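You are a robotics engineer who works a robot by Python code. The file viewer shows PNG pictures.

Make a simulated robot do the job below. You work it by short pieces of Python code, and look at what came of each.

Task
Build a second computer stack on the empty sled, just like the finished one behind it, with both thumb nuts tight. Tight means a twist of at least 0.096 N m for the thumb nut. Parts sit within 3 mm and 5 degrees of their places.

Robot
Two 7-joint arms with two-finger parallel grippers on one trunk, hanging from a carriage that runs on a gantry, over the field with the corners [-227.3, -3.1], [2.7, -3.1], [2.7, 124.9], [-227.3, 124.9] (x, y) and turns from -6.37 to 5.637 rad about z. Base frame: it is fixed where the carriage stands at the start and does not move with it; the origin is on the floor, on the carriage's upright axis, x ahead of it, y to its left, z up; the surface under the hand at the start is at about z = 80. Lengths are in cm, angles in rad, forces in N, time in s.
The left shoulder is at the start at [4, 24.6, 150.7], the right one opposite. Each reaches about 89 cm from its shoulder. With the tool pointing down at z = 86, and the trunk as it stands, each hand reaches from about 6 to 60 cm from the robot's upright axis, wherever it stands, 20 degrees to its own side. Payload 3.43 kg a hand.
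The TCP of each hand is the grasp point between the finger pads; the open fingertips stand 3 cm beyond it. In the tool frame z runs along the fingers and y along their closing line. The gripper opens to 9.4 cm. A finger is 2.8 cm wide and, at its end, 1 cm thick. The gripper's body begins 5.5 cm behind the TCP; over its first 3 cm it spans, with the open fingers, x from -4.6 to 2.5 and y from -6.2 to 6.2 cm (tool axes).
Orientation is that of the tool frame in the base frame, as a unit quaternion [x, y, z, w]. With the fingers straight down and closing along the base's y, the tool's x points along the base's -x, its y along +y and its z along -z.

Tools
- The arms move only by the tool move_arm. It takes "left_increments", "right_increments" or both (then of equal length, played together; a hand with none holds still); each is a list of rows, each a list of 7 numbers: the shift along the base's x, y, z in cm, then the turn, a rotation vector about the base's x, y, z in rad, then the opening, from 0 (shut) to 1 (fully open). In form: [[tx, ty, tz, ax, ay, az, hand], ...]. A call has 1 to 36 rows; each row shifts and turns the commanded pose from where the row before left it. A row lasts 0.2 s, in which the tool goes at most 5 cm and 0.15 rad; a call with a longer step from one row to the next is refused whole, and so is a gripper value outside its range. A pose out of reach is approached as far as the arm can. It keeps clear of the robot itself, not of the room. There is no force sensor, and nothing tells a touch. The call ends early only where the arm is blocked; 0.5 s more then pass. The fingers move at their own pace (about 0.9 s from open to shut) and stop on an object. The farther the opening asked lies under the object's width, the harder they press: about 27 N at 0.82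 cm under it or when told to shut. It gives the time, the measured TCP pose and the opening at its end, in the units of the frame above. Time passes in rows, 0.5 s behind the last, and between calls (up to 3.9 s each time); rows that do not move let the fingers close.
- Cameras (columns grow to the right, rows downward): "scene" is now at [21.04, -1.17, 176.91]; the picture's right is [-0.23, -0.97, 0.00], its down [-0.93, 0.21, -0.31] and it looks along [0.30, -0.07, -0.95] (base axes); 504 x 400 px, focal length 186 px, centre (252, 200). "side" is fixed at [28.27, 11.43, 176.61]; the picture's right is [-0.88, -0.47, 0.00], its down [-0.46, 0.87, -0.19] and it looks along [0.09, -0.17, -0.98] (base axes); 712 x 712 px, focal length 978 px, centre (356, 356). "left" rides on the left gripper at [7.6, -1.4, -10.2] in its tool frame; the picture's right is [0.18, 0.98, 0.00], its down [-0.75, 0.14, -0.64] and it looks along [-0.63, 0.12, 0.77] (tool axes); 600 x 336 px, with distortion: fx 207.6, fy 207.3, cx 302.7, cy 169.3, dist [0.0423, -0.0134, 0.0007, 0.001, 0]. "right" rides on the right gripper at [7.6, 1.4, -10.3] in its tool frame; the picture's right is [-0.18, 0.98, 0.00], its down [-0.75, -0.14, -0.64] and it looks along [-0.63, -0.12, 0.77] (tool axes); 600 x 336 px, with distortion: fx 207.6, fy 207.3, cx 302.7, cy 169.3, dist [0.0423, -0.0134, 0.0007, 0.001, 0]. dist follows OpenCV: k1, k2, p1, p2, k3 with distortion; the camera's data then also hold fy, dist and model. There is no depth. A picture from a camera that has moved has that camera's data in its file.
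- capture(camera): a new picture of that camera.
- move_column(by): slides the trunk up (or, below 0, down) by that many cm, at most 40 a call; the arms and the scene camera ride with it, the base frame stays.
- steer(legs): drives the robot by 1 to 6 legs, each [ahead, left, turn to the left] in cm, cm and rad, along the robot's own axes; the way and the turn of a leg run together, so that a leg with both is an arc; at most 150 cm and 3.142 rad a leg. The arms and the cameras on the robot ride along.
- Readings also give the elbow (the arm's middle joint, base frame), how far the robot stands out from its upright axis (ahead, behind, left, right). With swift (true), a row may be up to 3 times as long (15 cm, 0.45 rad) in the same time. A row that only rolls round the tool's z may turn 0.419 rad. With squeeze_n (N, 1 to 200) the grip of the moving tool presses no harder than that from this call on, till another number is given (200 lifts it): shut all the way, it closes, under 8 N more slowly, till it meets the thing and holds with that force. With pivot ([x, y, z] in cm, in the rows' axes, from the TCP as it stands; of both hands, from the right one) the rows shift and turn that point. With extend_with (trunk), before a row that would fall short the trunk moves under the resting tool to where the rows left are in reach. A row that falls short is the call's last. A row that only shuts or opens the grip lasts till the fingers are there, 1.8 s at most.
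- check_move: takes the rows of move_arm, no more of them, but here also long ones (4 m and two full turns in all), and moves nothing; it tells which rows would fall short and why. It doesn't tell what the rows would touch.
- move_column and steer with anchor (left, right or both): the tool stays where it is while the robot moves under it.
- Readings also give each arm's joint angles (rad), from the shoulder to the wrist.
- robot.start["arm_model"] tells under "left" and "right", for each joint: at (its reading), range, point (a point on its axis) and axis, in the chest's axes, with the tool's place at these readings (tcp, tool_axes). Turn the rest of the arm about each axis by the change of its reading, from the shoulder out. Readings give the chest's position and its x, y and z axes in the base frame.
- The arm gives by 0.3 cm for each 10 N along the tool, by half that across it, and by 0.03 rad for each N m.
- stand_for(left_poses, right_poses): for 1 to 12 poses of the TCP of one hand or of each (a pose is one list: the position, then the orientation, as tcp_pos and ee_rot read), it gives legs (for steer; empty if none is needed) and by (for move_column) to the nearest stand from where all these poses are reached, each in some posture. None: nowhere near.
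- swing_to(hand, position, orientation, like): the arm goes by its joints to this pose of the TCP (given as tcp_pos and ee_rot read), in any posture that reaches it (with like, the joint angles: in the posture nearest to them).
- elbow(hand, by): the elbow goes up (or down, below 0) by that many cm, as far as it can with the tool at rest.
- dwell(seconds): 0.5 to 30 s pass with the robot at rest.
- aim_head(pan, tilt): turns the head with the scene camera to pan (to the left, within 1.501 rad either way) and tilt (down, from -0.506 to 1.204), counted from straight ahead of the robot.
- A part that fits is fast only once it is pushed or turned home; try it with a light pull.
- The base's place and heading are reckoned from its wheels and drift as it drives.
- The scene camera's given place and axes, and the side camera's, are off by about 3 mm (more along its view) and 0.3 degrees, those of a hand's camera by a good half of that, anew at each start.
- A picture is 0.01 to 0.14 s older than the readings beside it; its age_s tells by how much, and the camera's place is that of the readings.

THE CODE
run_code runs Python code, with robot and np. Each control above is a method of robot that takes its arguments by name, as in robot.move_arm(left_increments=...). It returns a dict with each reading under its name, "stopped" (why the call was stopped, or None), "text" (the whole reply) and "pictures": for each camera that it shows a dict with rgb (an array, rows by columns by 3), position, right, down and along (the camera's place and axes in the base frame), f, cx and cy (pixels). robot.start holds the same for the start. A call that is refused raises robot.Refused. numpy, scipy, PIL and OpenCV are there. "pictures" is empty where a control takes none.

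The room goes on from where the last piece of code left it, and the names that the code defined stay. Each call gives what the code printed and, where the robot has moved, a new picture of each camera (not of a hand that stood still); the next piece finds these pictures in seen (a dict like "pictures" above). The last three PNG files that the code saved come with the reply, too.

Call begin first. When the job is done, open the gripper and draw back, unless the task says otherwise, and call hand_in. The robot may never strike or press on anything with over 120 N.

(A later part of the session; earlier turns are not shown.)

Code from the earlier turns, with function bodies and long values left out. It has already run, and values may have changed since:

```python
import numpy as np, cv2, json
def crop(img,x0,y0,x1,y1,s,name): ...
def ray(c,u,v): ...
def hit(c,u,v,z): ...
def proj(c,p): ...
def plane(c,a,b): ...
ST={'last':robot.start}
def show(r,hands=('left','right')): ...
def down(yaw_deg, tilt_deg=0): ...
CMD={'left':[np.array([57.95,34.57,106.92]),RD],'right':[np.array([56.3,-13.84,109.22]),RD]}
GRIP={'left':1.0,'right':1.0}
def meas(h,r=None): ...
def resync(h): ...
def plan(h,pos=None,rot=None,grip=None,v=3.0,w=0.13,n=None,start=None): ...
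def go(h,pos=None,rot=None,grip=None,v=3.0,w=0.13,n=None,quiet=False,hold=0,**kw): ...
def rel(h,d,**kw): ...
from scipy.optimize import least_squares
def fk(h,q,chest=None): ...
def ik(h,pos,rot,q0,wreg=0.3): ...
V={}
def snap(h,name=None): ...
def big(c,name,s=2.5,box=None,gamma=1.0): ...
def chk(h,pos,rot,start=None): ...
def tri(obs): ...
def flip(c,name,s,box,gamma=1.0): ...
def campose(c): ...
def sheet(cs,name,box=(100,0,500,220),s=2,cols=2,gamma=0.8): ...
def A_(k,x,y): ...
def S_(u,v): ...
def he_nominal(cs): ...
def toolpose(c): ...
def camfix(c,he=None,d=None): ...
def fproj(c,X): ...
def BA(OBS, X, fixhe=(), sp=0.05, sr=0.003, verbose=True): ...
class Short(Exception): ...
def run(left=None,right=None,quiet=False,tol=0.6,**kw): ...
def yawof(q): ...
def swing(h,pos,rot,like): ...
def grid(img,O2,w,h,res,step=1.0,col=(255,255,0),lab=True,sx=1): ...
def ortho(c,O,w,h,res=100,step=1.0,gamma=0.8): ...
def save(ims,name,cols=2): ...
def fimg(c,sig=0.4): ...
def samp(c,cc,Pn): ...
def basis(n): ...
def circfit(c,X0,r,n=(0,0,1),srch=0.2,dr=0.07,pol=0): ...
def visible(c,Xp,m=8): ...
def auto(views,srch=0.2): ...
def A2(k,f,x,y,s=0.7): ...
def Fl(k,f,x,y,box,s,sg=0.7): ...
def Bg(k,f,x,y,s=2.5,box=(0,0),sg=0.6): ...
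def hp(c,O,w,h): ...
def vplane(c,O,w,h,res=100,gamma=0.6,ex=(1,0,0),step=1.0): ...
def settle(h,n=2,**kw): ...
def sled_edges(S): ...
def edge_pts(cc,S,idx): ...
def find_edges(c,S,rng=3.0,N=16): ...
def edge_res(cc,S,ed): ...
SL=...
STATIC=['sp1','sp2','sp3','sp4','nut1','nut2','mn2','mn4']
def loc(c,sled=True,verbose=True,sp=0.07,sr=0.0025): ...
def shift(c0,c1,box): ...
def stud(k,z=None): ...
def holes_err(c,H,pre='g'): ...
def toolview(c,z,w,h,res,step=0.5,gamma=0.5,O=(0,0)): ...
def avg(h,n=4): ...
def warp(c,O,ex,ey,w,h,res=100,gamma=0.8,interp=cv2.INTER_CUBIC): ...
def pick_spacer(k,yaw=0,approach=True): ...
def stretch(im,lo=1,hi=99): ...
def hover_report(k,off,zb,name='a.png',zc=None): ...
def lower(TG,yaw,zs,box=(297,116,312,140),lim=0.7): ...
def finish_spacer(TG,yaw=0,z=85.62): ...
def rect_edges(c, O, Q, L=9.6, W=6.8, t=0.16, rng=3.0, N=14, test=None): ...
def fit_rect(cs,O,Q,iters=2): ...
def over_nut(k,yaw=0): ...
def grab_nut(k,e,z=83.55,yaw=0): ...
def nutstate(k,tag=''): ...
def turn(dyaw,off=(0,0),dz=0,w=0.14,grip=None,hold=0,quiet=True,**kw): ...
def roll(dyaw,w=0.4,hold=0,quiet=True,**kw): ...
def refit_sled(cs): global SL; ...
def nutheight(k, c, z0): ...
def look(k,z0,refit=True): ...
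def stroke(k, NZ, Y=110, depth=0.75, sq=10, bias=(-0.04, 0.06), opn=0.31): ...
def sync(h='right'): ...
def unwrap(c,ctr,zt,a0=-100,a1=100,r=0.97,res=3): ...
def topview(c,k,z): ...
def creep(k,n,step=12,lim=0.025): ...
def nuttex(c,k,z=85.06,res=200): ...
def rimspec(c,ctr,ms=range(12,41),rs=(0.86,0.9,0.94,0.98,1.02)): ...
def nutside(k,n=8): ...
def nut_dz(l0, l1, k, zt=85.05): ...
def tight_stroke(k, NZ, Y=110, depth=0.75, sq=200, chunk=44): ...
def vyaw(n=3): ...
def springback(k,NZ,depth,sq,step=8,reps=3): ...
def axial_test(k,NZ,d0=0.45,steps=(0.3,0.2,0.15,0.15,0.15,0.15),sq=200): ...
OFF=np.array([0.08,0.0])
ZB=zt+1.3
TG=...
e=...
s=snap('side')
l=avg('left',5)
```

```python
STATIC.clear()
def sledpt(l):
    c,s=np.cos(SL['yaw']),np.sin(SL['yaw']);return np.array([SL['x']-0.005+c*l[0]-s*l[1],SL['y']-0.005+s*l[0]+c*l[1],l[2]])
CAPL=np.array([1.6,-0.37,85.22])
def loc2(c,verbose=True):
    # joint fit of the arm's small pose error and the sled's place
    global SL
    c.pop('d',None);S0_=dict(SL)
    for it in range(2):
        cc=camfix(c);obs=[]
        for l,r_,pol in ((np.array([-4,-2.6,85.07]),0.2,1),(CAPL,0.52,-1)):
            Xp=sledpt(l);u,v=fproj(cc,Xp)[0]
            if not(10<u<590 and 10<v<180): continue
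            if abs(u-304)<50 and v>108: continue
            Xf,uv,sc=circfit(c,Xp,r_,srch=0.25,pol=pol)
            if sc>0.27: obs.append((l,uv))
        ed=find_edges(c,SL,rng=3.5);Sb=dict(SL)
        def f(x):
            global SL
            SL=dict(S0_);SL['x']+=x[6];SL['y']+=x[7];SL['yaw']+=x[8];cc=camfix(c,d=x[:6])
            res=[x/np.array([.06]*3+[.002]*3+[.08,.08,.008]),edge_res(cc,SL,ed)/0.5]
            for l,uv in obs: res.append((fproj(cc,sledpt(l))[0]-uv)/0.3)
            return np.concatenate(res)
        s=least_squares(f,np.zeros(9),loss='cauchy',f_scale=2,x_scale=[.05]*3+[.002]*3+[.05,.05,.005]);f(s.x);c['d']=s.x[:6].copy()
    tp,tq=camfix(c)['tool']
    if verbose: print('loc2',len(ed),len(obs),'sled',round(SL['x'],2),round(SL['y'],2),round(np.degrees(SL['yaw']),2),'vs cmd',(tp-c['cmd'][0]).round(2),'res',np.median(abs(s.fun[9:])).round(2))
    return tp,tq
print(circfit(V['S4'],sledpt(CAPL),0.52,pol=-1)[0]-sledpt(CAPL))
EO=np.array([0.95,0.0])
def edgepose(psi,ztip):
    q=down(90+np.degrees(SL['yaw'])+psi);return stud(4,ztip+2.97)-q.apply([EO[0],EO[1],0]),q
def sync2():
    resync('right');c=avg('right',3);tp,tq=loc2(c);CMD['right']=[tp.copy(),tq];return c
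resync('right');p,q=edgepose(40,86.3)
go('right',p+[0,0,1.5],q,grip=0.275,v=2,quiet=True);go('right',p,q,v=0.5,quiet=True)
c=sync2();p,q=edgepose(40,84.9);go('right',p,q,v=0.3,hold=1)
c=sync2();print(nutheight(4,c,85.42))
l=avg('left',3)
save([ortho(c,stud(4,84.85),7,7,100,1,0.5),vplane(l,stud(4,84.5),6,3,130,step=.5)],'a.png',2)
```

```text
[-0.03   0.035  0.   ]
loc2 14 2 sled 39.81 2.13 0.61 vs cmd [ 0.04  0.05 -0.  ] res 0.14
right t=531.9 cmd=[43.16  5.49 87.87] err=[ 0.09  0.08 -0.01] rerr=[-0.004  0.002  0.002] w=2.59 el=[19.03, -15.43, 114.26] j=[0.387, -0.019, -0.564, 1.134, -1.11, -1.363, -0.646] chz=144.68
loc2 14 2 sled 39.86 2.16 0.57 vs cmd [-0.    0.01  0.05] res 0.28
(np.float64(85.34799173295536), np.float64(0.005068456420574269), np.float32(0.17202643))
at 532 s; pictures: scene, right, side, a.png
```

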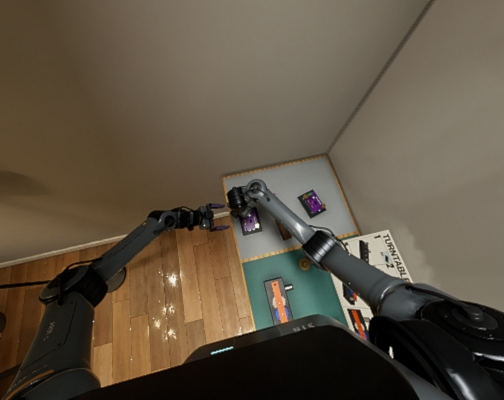

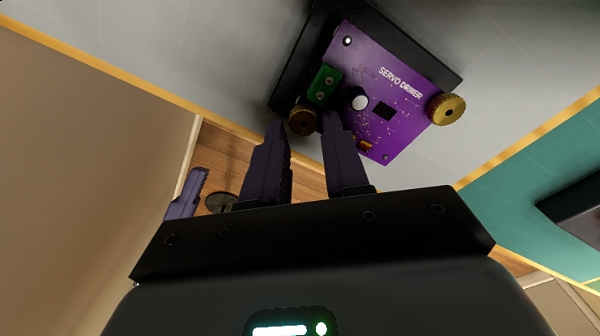

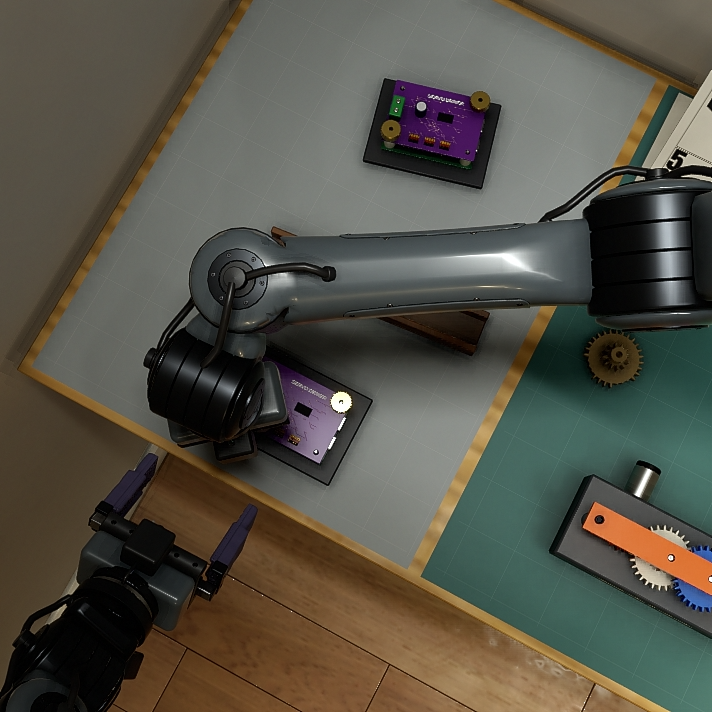

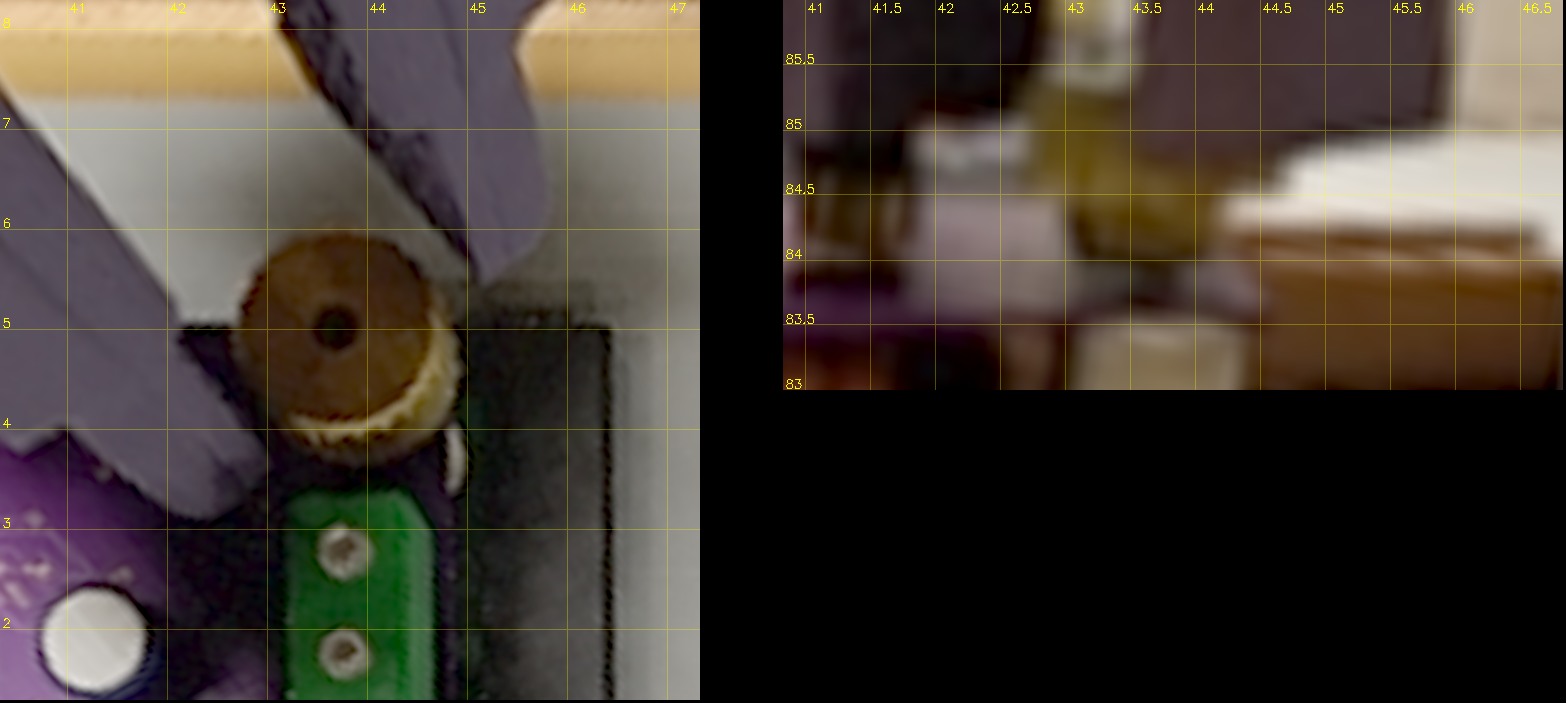

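```python
HIST=[]
def edge_stroke(NZ,A=42,sq=10,ztip=None,verbose=True,pic=False,w=0.14):
    c=sync2() if verbose else None
    if c is None:
        resync('right');c=avg('right',2);tp,tq=loc2(c,False);CMD['right']=[tp.copy(),tq]
    z,miss,sc=nutheight(4,c,NZ)
    zt_=max(84.76,NZ-0.55) if ztip is None else ztip
    p,q=edgepose(A,zt_);d=p-CMD['right'][0];assert np.linalg.norm(d)<0.5,d
    go('right',p,q,n=1,quiet=True)
    go('right',grip=0.0,n=1,squeeze_n=sq,quiet=True);w0=ST['last']['right_width']
    turn(-2*A,EO,dz=-0.07*2*A/360,w=w);w1=ST['last']['right_width'];zr=ST['last']['right_tcp_pos'][2]
    go('right',grip=0.275,n=1,quiet=True)
    l=None
    if pic:
        turn(A,EO);l=avg('left',5);turn(A,EO)
    else: turn(2*A,EO)
    HIST.append(z);print(f'nut top before {z:.3f} (miss {miss:.2f}, sc {sc:.2f}) corr {d.round(2)} w {w0} {w1} tip {zr-2.97:.2f} sled {SL["x"]:.2f} {SL["y"]:.2f} {np.degrees(SL["yaw"]):.2f}')
    assert w1>1.6
    return l
NZ=85.40;ls=[]
for i in range(5):
    l=edge_stroke(NZ,verbose=False,pic=i in(0,4));NZ-=0.0163
    if l is not None: ls.append(l)
save([vplane(l,stud(4,84.5),4,3,170,step=.5) for l in ls],'a.png',2)
```

```text
nut top before 85.349 (miss 0.00, sc 0.17) corr [-0.06 -0.08 -0.08] w 1.98 1.93 tip 84.87 sled 39.87 2.17 0.57
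nut top before 85.332 (miss 0.02, sc 0.18) corr [0.04 0.02 0.02] w 1.92 1.89 tip 84.94 sled 39.87 2.19 0.51
nut top before 85.341 (miss 0.00, sc 0.18) corr [-0.02 -0.03 -0.12] w 1.93 1.92 tip 84.71 sled 39.85 2.20 0.45
nut top before 85.319 (miss 0.01, sc 0.18) corr [-0.06  0.08  0.06] w 1.94 1.94 tip 84.84 sled 39.85 2.16 0.50
nut top before 85.293 (miss 0.02, sc 0.17) corr [ 0.05 -0.02 -0.02] w 1.94 1.89 tip 84.73 sled 39.88 2.17 0.52
at 573 s; pictures: scene, side, a.png
```

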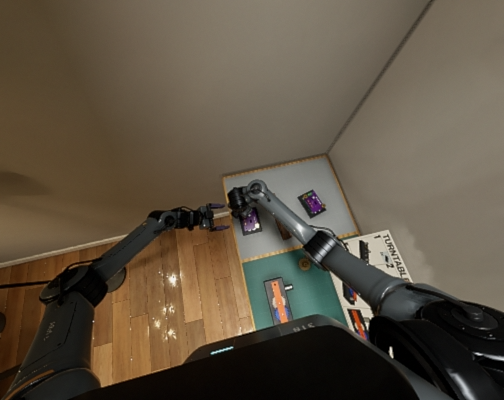

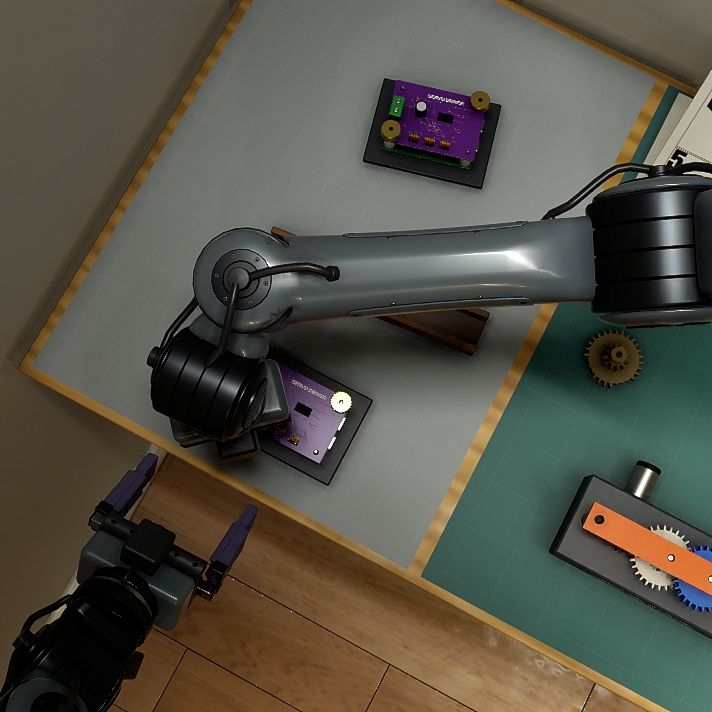

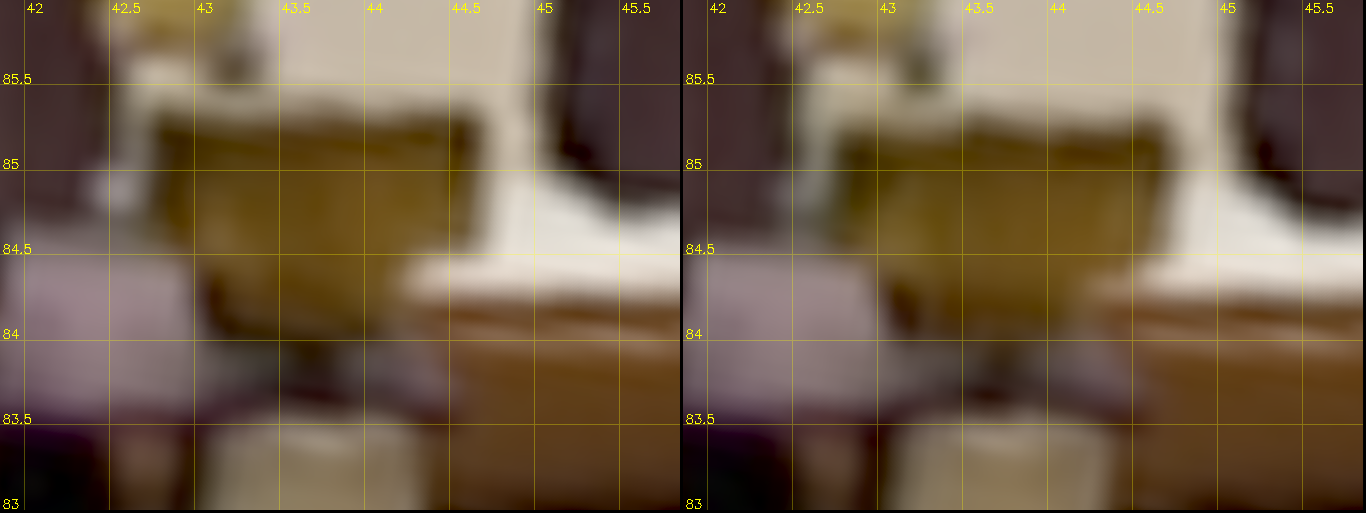

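```python
print(NZ, CMD, GRIP, SL)
l=snap('left'); r=snap('right')
save([l['rgb'],r['rgb']],'now.png',1)
```

```text
85.3185 {'left': [array([43.5, 15. , 86.5]), Rotation.from_matrix(array([[-0.01682622,  0.99965732,  0.02005271],
                            [ 0.64256734,  0.02617695, -0.76578194],
                            [-0.76604444,  0.        , -0.64278761]]))], 'right': [array([43.21215217,  5.50565576, 87.73846667]), Rotation.from_matrix(array([[ 6.75801943e-01, -7.37083261e-01,  2.74476540e-18],
                            [-7.37083261e-01, -6.75801943e-01, -2.37689203e-18],
                            [ 3.60688512e-18, -4.16812378e-19, -1.00000000e+00]]))]} {'left': 1.0, 'right': 0.275} {'x': np.float64(39.88276225742752), 'y': np.float64(2.1744772967485395), 'yaw': np.float64(0.00901387013401973), 'L': np.float64(12.733671280337866), 'W': np.float64(9.548301823893059), 'zt': np.float64(80.74294170598552), 'zb': np.float64(80.20616374052416)}
at 573 s; pictures: now.png
```

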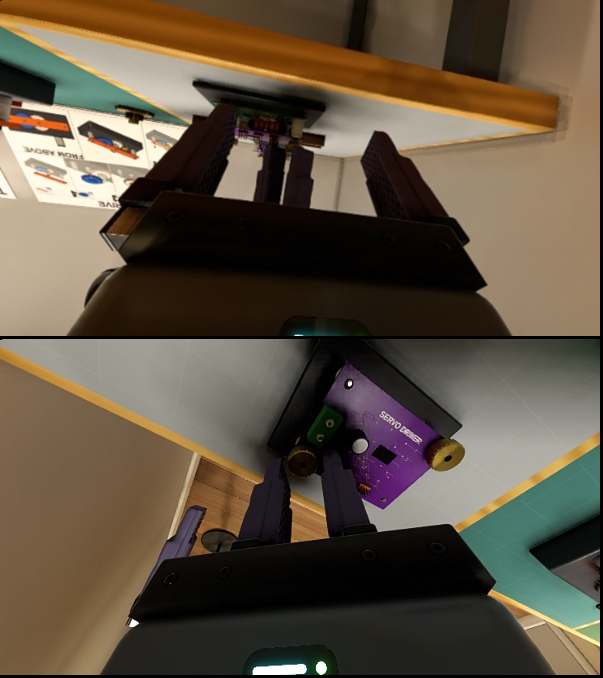

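```python
LS=[]
for i in range(5):
    l=edge_stroke(NZ,verbose=False,pic=(i in (0,4)))
    if l is not None: LS.append(l)
    NZ=max(85.06,NZ-0.0163)
print(NZ, nut_dz(LS[0],LS[1],4,85.2))
save([vplane(x,stud(4,84.5),4,3,170,step=.5) for x in LS],'n4.png',2)
```

```text
nut top before 85.307 (miss 0.01, sc 0.19) corr [-0.03  0.03 -0.01] w 1.93 1.93 tip 84.68 sled 39.89 2.18 0.50
nut top before 85.252 (miss 0.00, sc 0.17) corr [-0.01  0.   -0.  ] w 1.92 1.92 tip 84.85 sled 39.86 2.22 0.39
nut top before 85.286 (miss 0.00, sc 0.17) corr [ 0.03 -0.07 -0.07] w 1.94 1.9 tip 84.77 sled 39.86 2.13 0.35
nut top before 85.243 (miss 0.01, sc 0.18) corr [0.02 0.04 0.09] w 1.91 1.91 tip 84.89 sled 39.86 2.16 0.44
nut top before 85.200 (miss 0.01, sc 0.18) corr [-0.03 -0.03 -0.05] w 1.93 1.94 tip 84.84 sled 39.80 2.12 0.43
85.237 [85.263 85.198]
at 617 s; pictures: scene, side, n4.png
```

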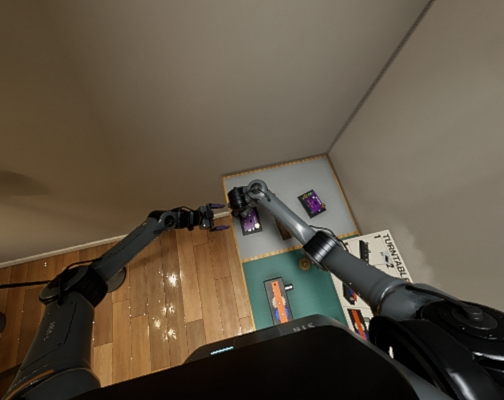

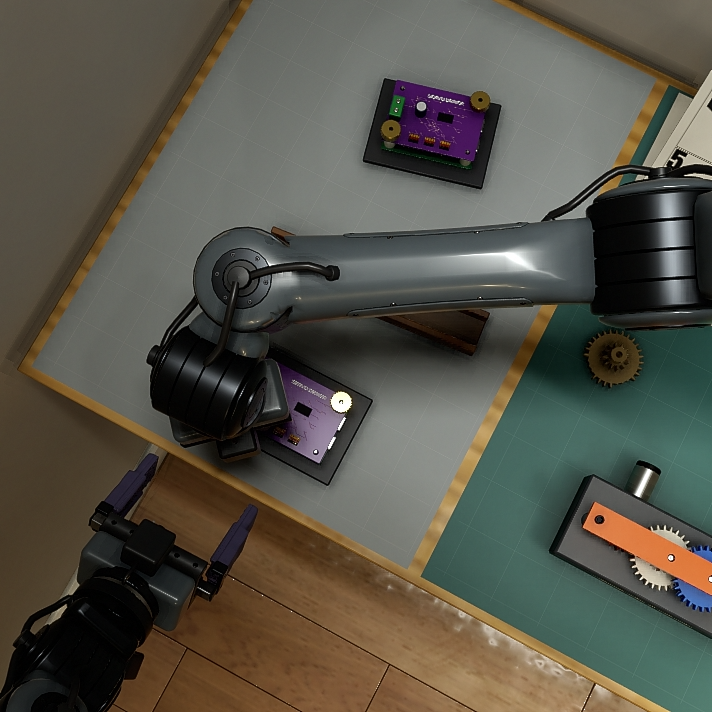

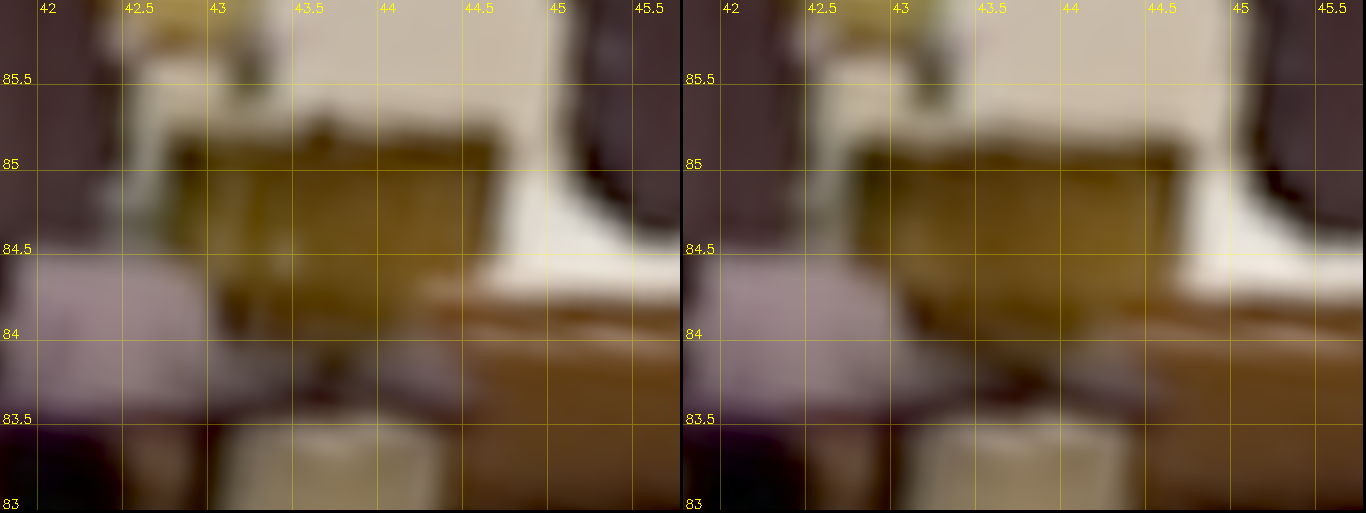

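```python
for i in range(6):
    l=edge_stroke(NZ,verbose=False,pic=(i in (2,5)))
    if l is not None: LS.append(l)
    NZ=max(85.06,NZ-0.0163)
print(NZ, [nut_dz(LS[0],x,4,85.15) for x in LS[1:]])
save([vplane(x,stud(4,84.5),4,3,170,step=.5) for x in LS[-2:]],'n4.png',2)
```

```text
nut top before 85.188 (miss 0.00, sc 0.17) corr [-0.02  0.04  0.03] w 1.92 1.91 tip 84.85 sled 39.79 2.14 0.49
nut top before 85.169 (miss 0.02, sc 0.18) corr [0.01 0.06 0.01] w 1.9 1.92 tip 84.84 sled 39.81 2.16 0.39
nut top before 85.201 (miss 0.01, sc 0.17) corr [ 0.03 -0.04 -0.07] w 1.95 1.95 tip 84.75 sled 39.82 2.17 0.41
nut top before 85.185 (miss 0.01, sc 0.18) corr [-0.1  -0.06  0.03] w 1.93 1.88 tip 84.76 sled 39.85 2.17 0.49
nut top before 85.135 (miss 0.05, sc 0.16) corr [0.13 0.05 0.05] w 1.92 1.92 tip 84.81 sled 39.82 2.24 0.48
nut top before 85.124 (miss 0.01, sc 0.17) corr [-0.12 -0.01 -0.05] w 1.92 1.92 tip 84.86 sled 39.83 2.22 0.48
85.13919999999999 [array([85.272, 85.208]), array([85.272, 85.156]), array([85.272, 85.109])]
at 667 s; pictures: scene, side, n4.png
```

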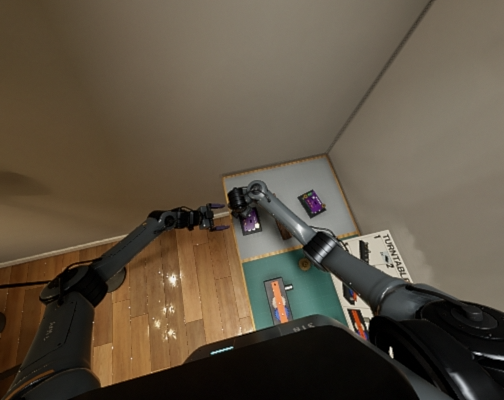

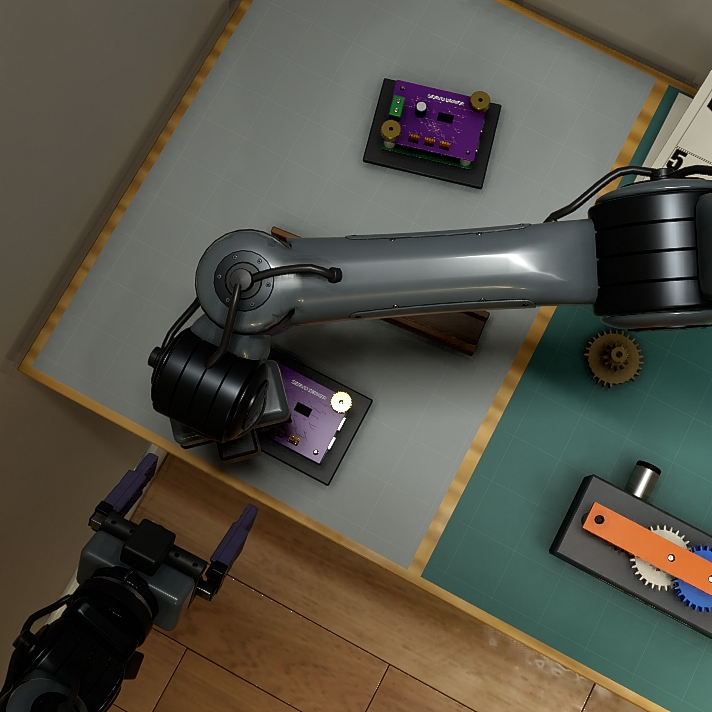

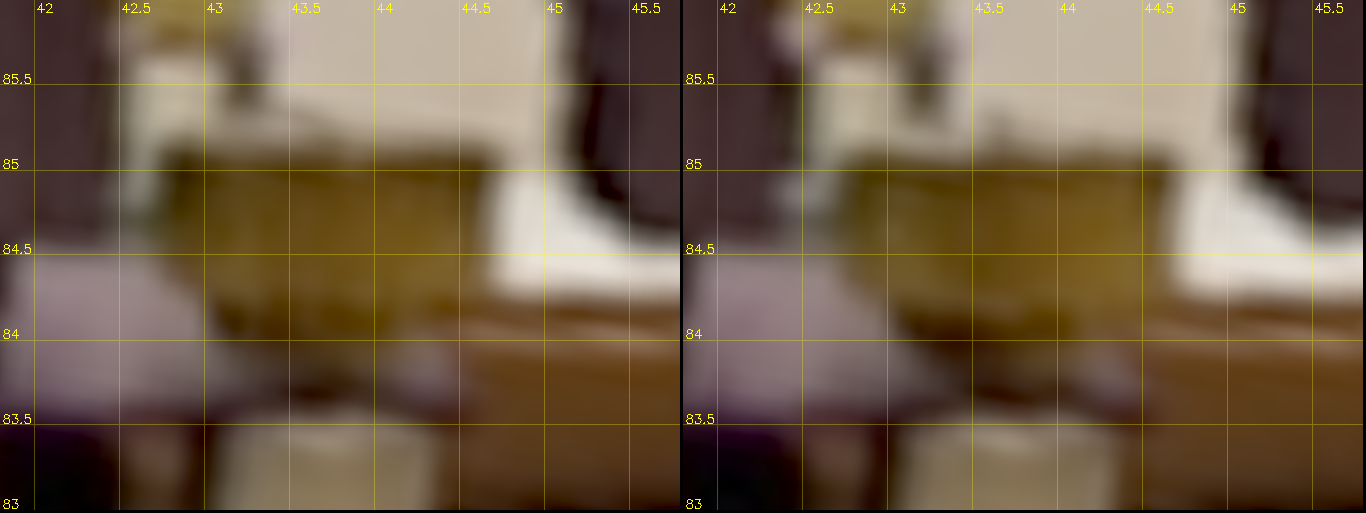

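```python
for i in range(4):
    l=edge_stroke(NZ,verbose=False,pic=True)
    LS.append(l)
    NZ=max(85.06,NZ-0.0163)
print(NZ, [nut_dz(LS[0],x,4,85.1)[1] for x in LS[1:]])
save([vplane(x,stud(4,84.5),4,3,170,step=.5) for x in LS[-2:]],'n4.png',2)
```

```text
nut top before 85.136 (miss 0.01, sc 0.19) corr [ 0.03 -0.02  0.01] w 1.91 1.91 tip 84.74 sled 39.89 2.24 0.47
nut top before 85.102 (miss 0.00, sc 0.18) corr [-0.02  0.05 -0.02] w 1.91 1.92 tip 84.74 sled 39.83 2.22 0.62
nut top before 85.081 (miss 0.00, sc 0.16) corr [ 0.02 -0.06  0.04] w 1.92 1.87 tip 84.77 sled 39.84 2.20 0.55
nut top before 85.071 (miss 0.01, sc 0.16) corr [ 0.03  0.01 -0.03] w 1.93 1.93 tip 84.81 sled 39.86 2.13 0.54
85.07399999999998 [np.float64(85.203), np.float64(85.151), np.float64(85.103), np.float64(85.086), np.float64(85.068), np.float64(85.057), np.float64(85.023)]
at 701 s; pictures: scene, side, n4.png
```

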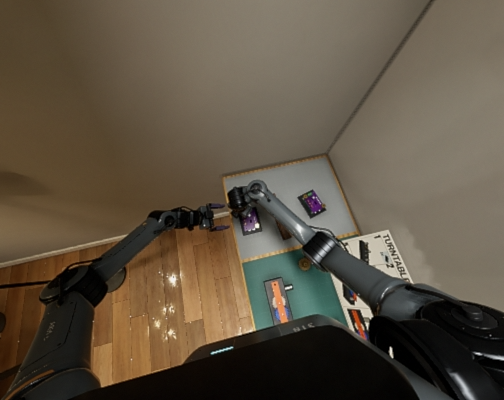

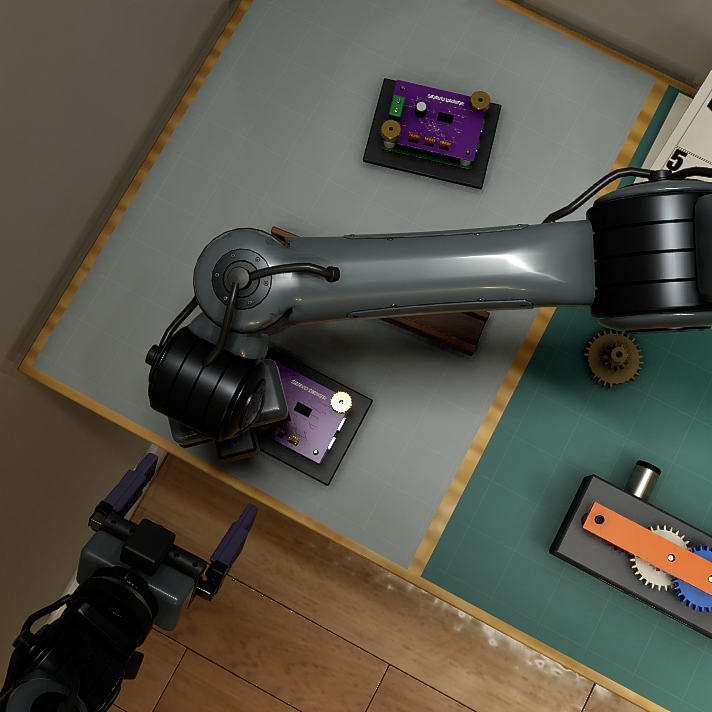

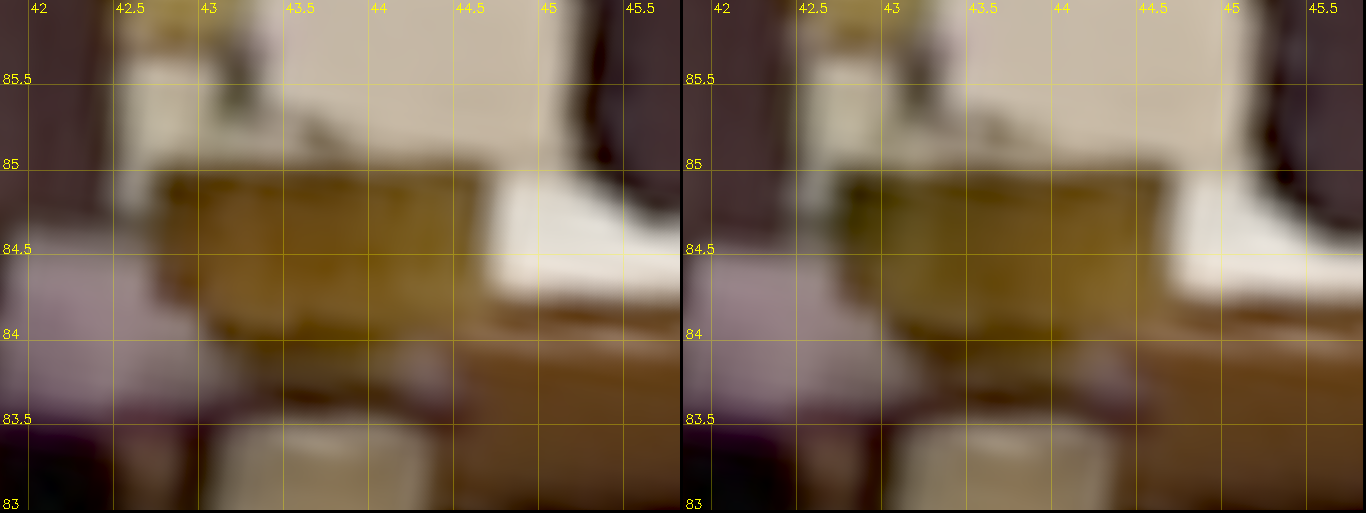

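```python
for i in range(3):
    l=edge_stroke(NZ,verbose=False,pic=True)
    LS.append(l)
    NZ=max(85.06,NZ-0.0163)
print(NZ, [float(nut_dz(LS[0],x,4,85.1)[1]) for x in LS[1:]])
save([vplane(x,stud(4,84.5),4,3,170,step=.5) for x in LS[-2:]],'n4.png',2)
```

```text
nut top before 85.050 (miss 0.01, sc 0.17) corr [-0.08  0.02  0.01] w 1.93 1.93 tip 84.90 sled 39.88 2.17 0.50
nut top before 85.052 (miss 0.00, sc 0.16) corr [-0.01 -0.05 -0.05] w 1.89 1.91 tip 84.62 sled 39.85 2.20 0.51
nut top before 85.020 (miss 0.01, sc 0.17) corr [0.02 0.05 0.1 ] w 1.92 1.95 tip 84.73 sled 39.87 2.22 0.53
85.06 [85.21, 85.159, 85.112, 85.094, 85.077, 85.066, 85.032, 85.036, 85.03, 85.033]
at 729 s; pictures: scene, side, n4.png
```

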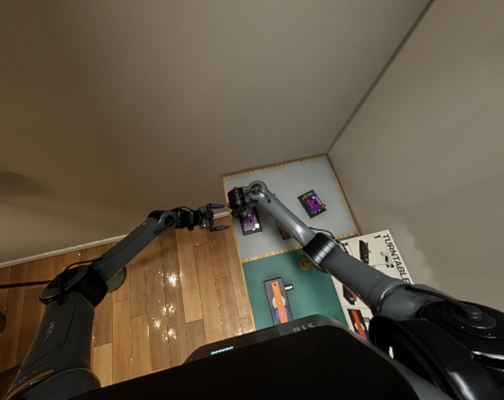

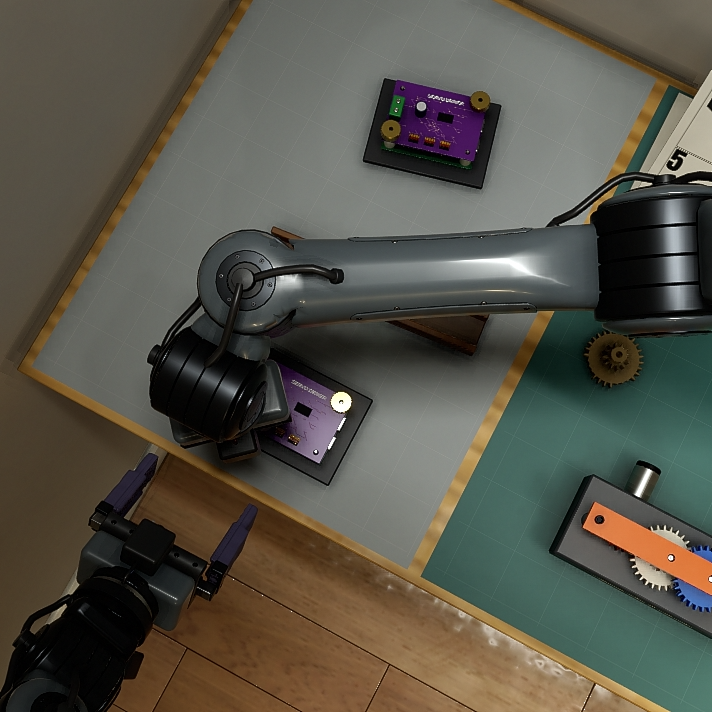

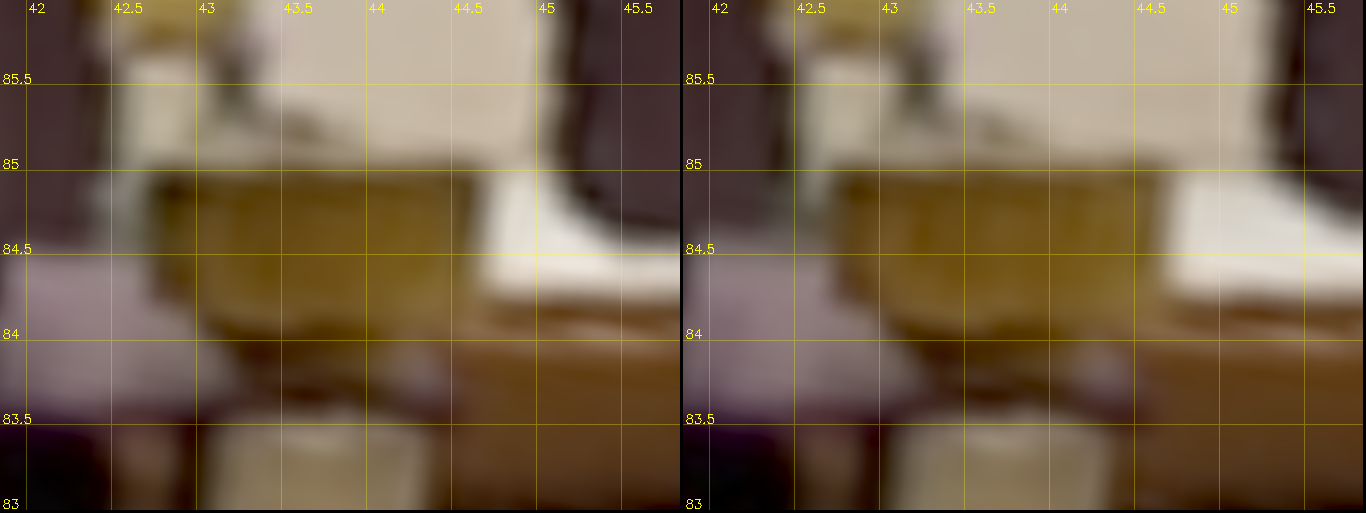

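```python
for i in range(2):
    l=edge_stroke(85.06,sq=200,w=0.07,verbose=False,pic=True)
    LS.append(l)
print([float(nut_dz(LS[0],x,4,85.1)[1]) for x in LS[1:]])
r=avg('right',3)
save([vplane(x,stud(4,84.5),4,3,170,step=.5) for x in LS[-2:]],'n4.png',2)
save([ortho(r,stud(4,85.05),7,7,120,1)],'n4r.png',1)
```

```text
nut top before 85.059 (miss 0.02, sc 0.16) corr [ 0.03  0.03 -0.05] w 1.86 1.84 tip 84.75 sled 39.89 2.20 0.56
nut top before 85.042 (miss 0.01, sc 0.16) corr [ 0.02 -0.06  0.02] w 1.84 1.85 tip 84.79 sled 39.82 2.25 0.50
[85.211, 85.158, 85.112, 85.095, 85.077, 85.066, 85.031, 85.035, 85.03, 85.032, 85.029, 85.023]
at 749 s; pictures: scene, side, n4.png, n4r.png
```

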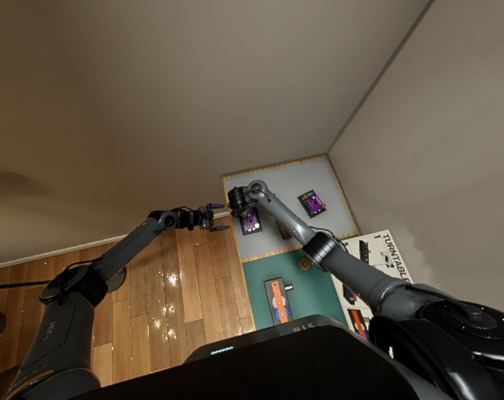

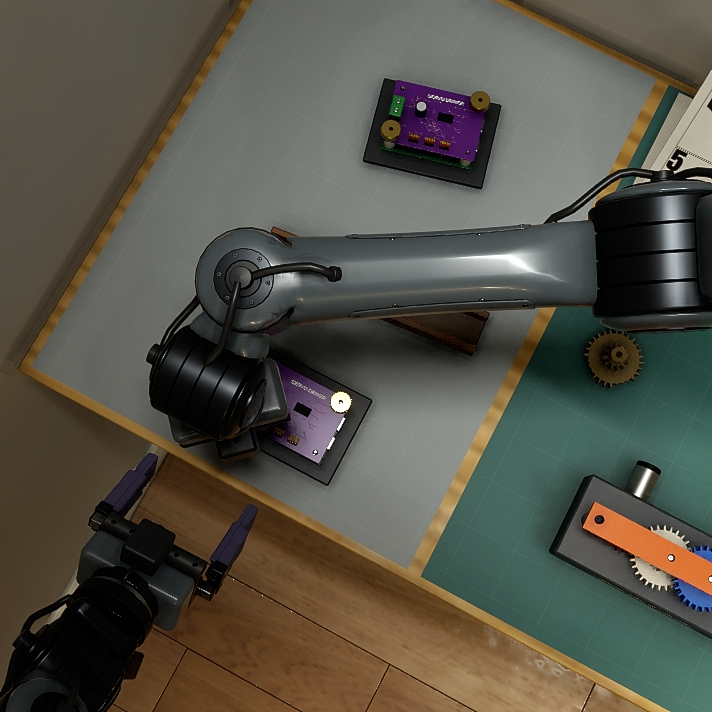

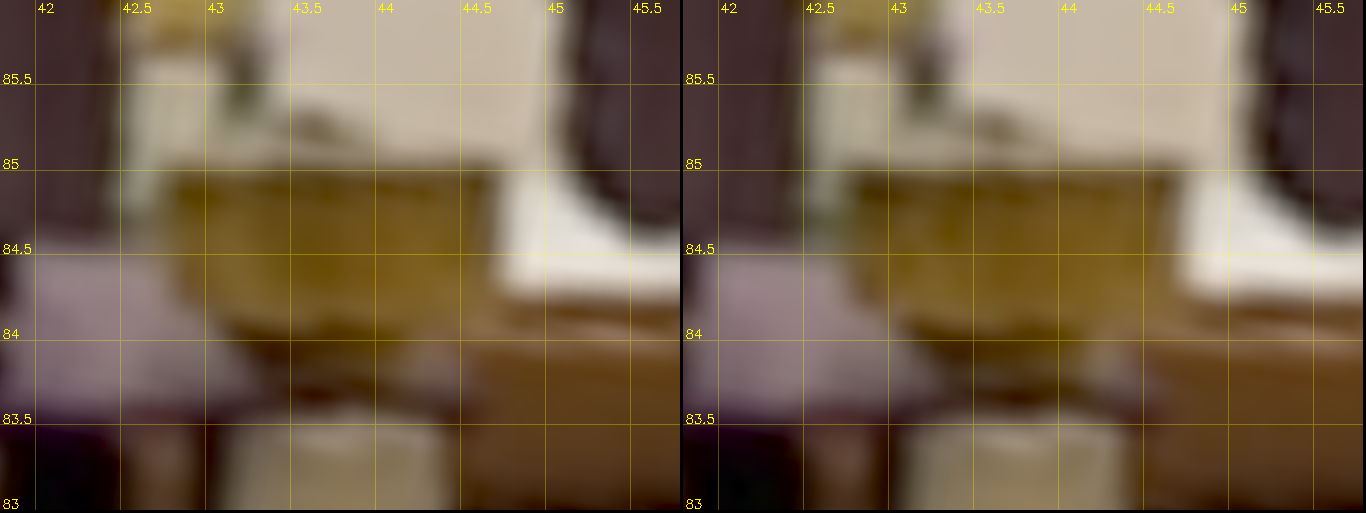

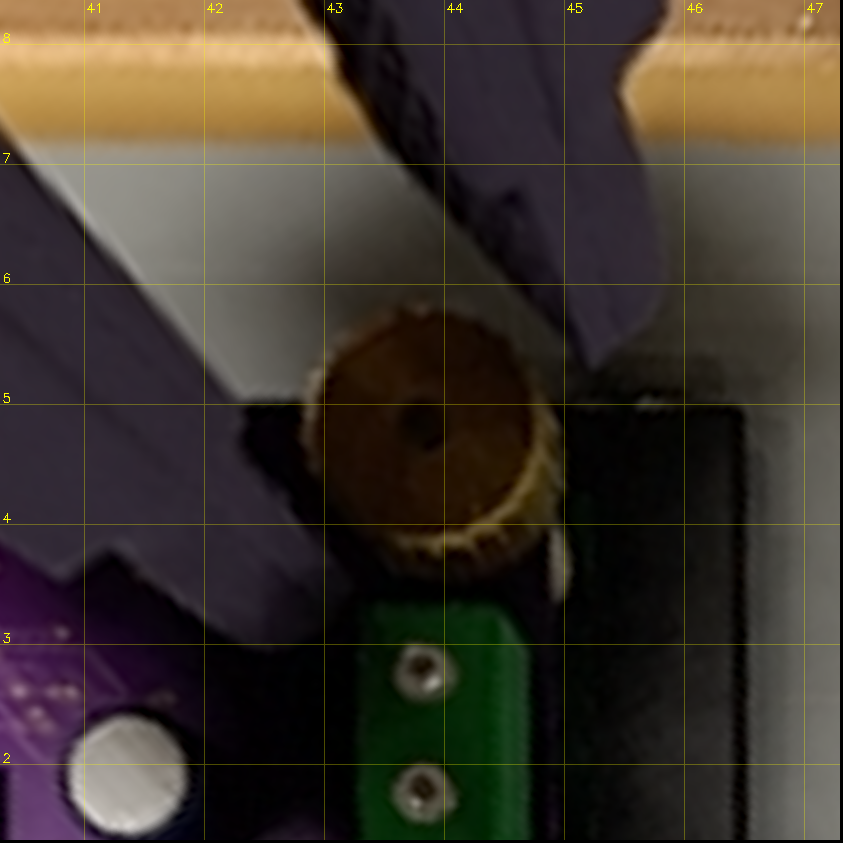

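```python
RS=[avg('right',8)]
for i in range(3):
    l=edge_stroke(85.06,sq=200,w=0.07,verbose=False,pic=True)
    LS.append(l); RS.append(avg('right',8))
print([float(nut_dz(LS[0],x,4,85.1)[1]) for x in LS[7:]])
ims=[]
for r in RS:
    Xf,uv,sc=circfit(r,stud(4,85.05),0.2,srch=0.35,pol=1)
    ims.append(ortho(r,Xf,2.8,2.8,140,1,0.5))
save(ims,'n4r.png',4)
```

```text
nut top before 85.049 (miss 0.01, sc 0.17) corr [-0.06  0.03 -0.05] w 1.84 1.84 tip 84.83 sled 39.88 2.22 0.44
nut top before 85.021 (miss 0.02, sc 0.16) corr [0.1  0.03 0.06] w 1.82 1.82 tip 84.74 sled 39.88 2.18 0.53
nut top before 85.065 (miss 0.00, sc 0.17) corr [-0.04 -0.02 -0.  ] w 1.84 1.84 tip 84.89 sled 39.90 2.19 0.48
[85.029, 85.034, 85.028, 85.031, 85.026, 85.02, 85.033, 85.021, 85.026]
at 779 s; pictures: scene, side, n4r.png
```

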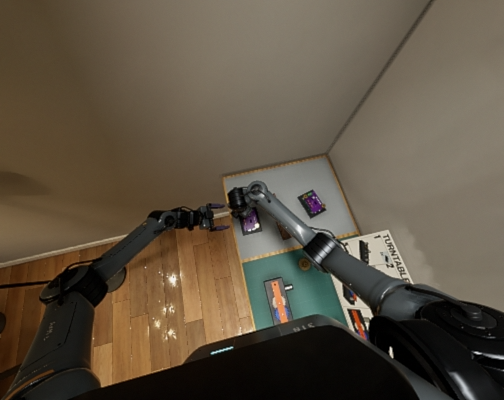

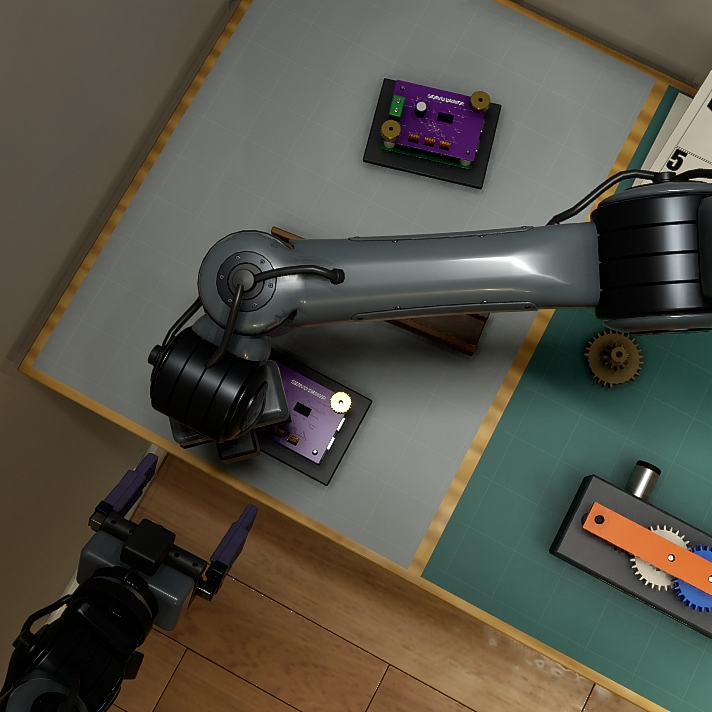

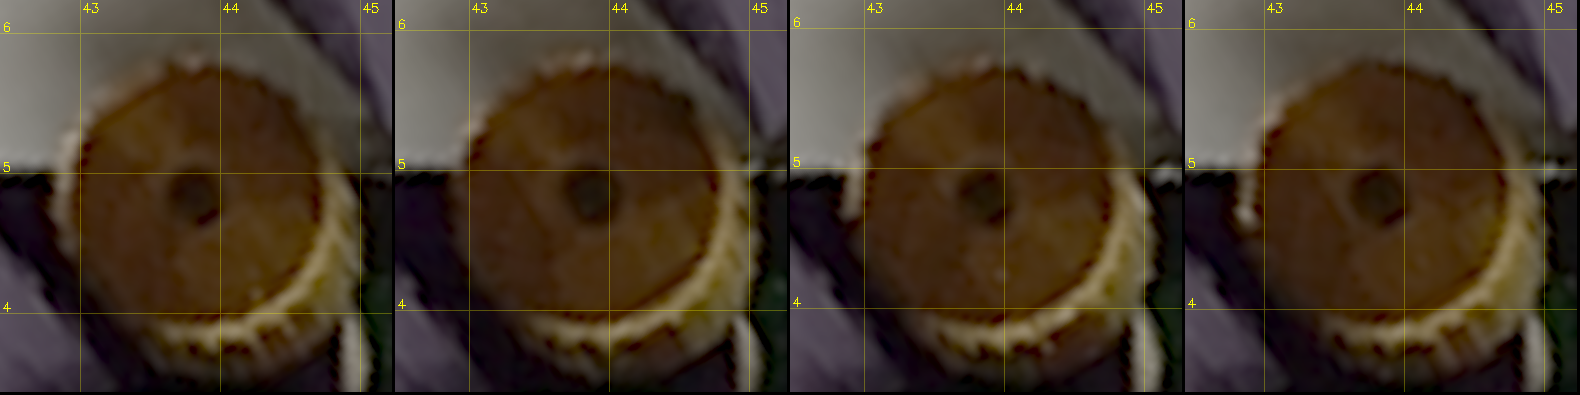

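```python
print(list(V.keys()))
save([ortho(RS[-1],stud(4,84.62),8,8,110,1,0.5)],'hdr.png',1)
```

```text
['m1', 'm2', 'm3', 'm4', 'm5', 's1', 's2', 's3', 's4', 's5', 's6', 'p1', 'p2', 'g1', 'g2', 'g3', 'n1', 'S0', 'l1', 'l2', 'l3', 'l4', 'l5', 'l6', 'g5', 'g6', 'g7', 'g8', 'g9', 'g10', 'g11', 'h1', 'h1l', 'h2', 'h3', 'h4', 'k1', 'k2', 'k3', 'k4', 'k5', 'k6', 'k7', 'k8', 'k9', 'k10', 'sp1a', 'sp1b', 'sp4a', 'sp4b', 'sp2a', 'sp2b', 'sp3a', 'sp3b', 'p3', 'p4', 'S1', 'p5', 'p6', 'p7', 'p8', 'p9', 'p10', 'p11', 'p12', 'p12l', 'S2', 'nut1a', 'nut1b', 't1', 't2', 'S3', 't3', 'nut2a', 'S4']
at 779 s; pictures: hdr.png
```

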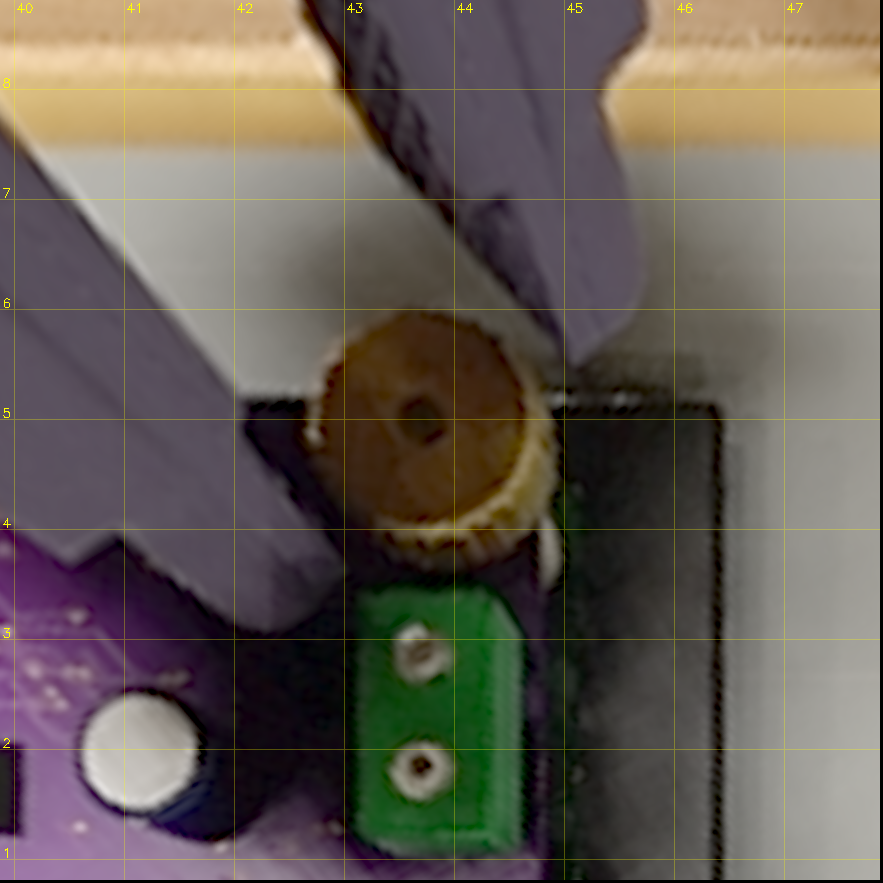

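```python
ims=[]
for k in ['t1','t2','t3','p12']:
    c=V[k]
    print(k,c.get('hand'),np.round(c['position'],1))
    ims.append(ortho(c,np.array([42.5,3.6,84.62]),7,6,100,1,0.6))
save(ims,'hdr.png',2)
```

```text
t1 right [ 36.5   4.5 100.2]
t2 right [ 40.2  -3.6 100.1]
t3 left [41.9 22.5 86.8]
p12 right [ 33.9   3.3 100.8]
at 779 s; pictures: hdr.png
```

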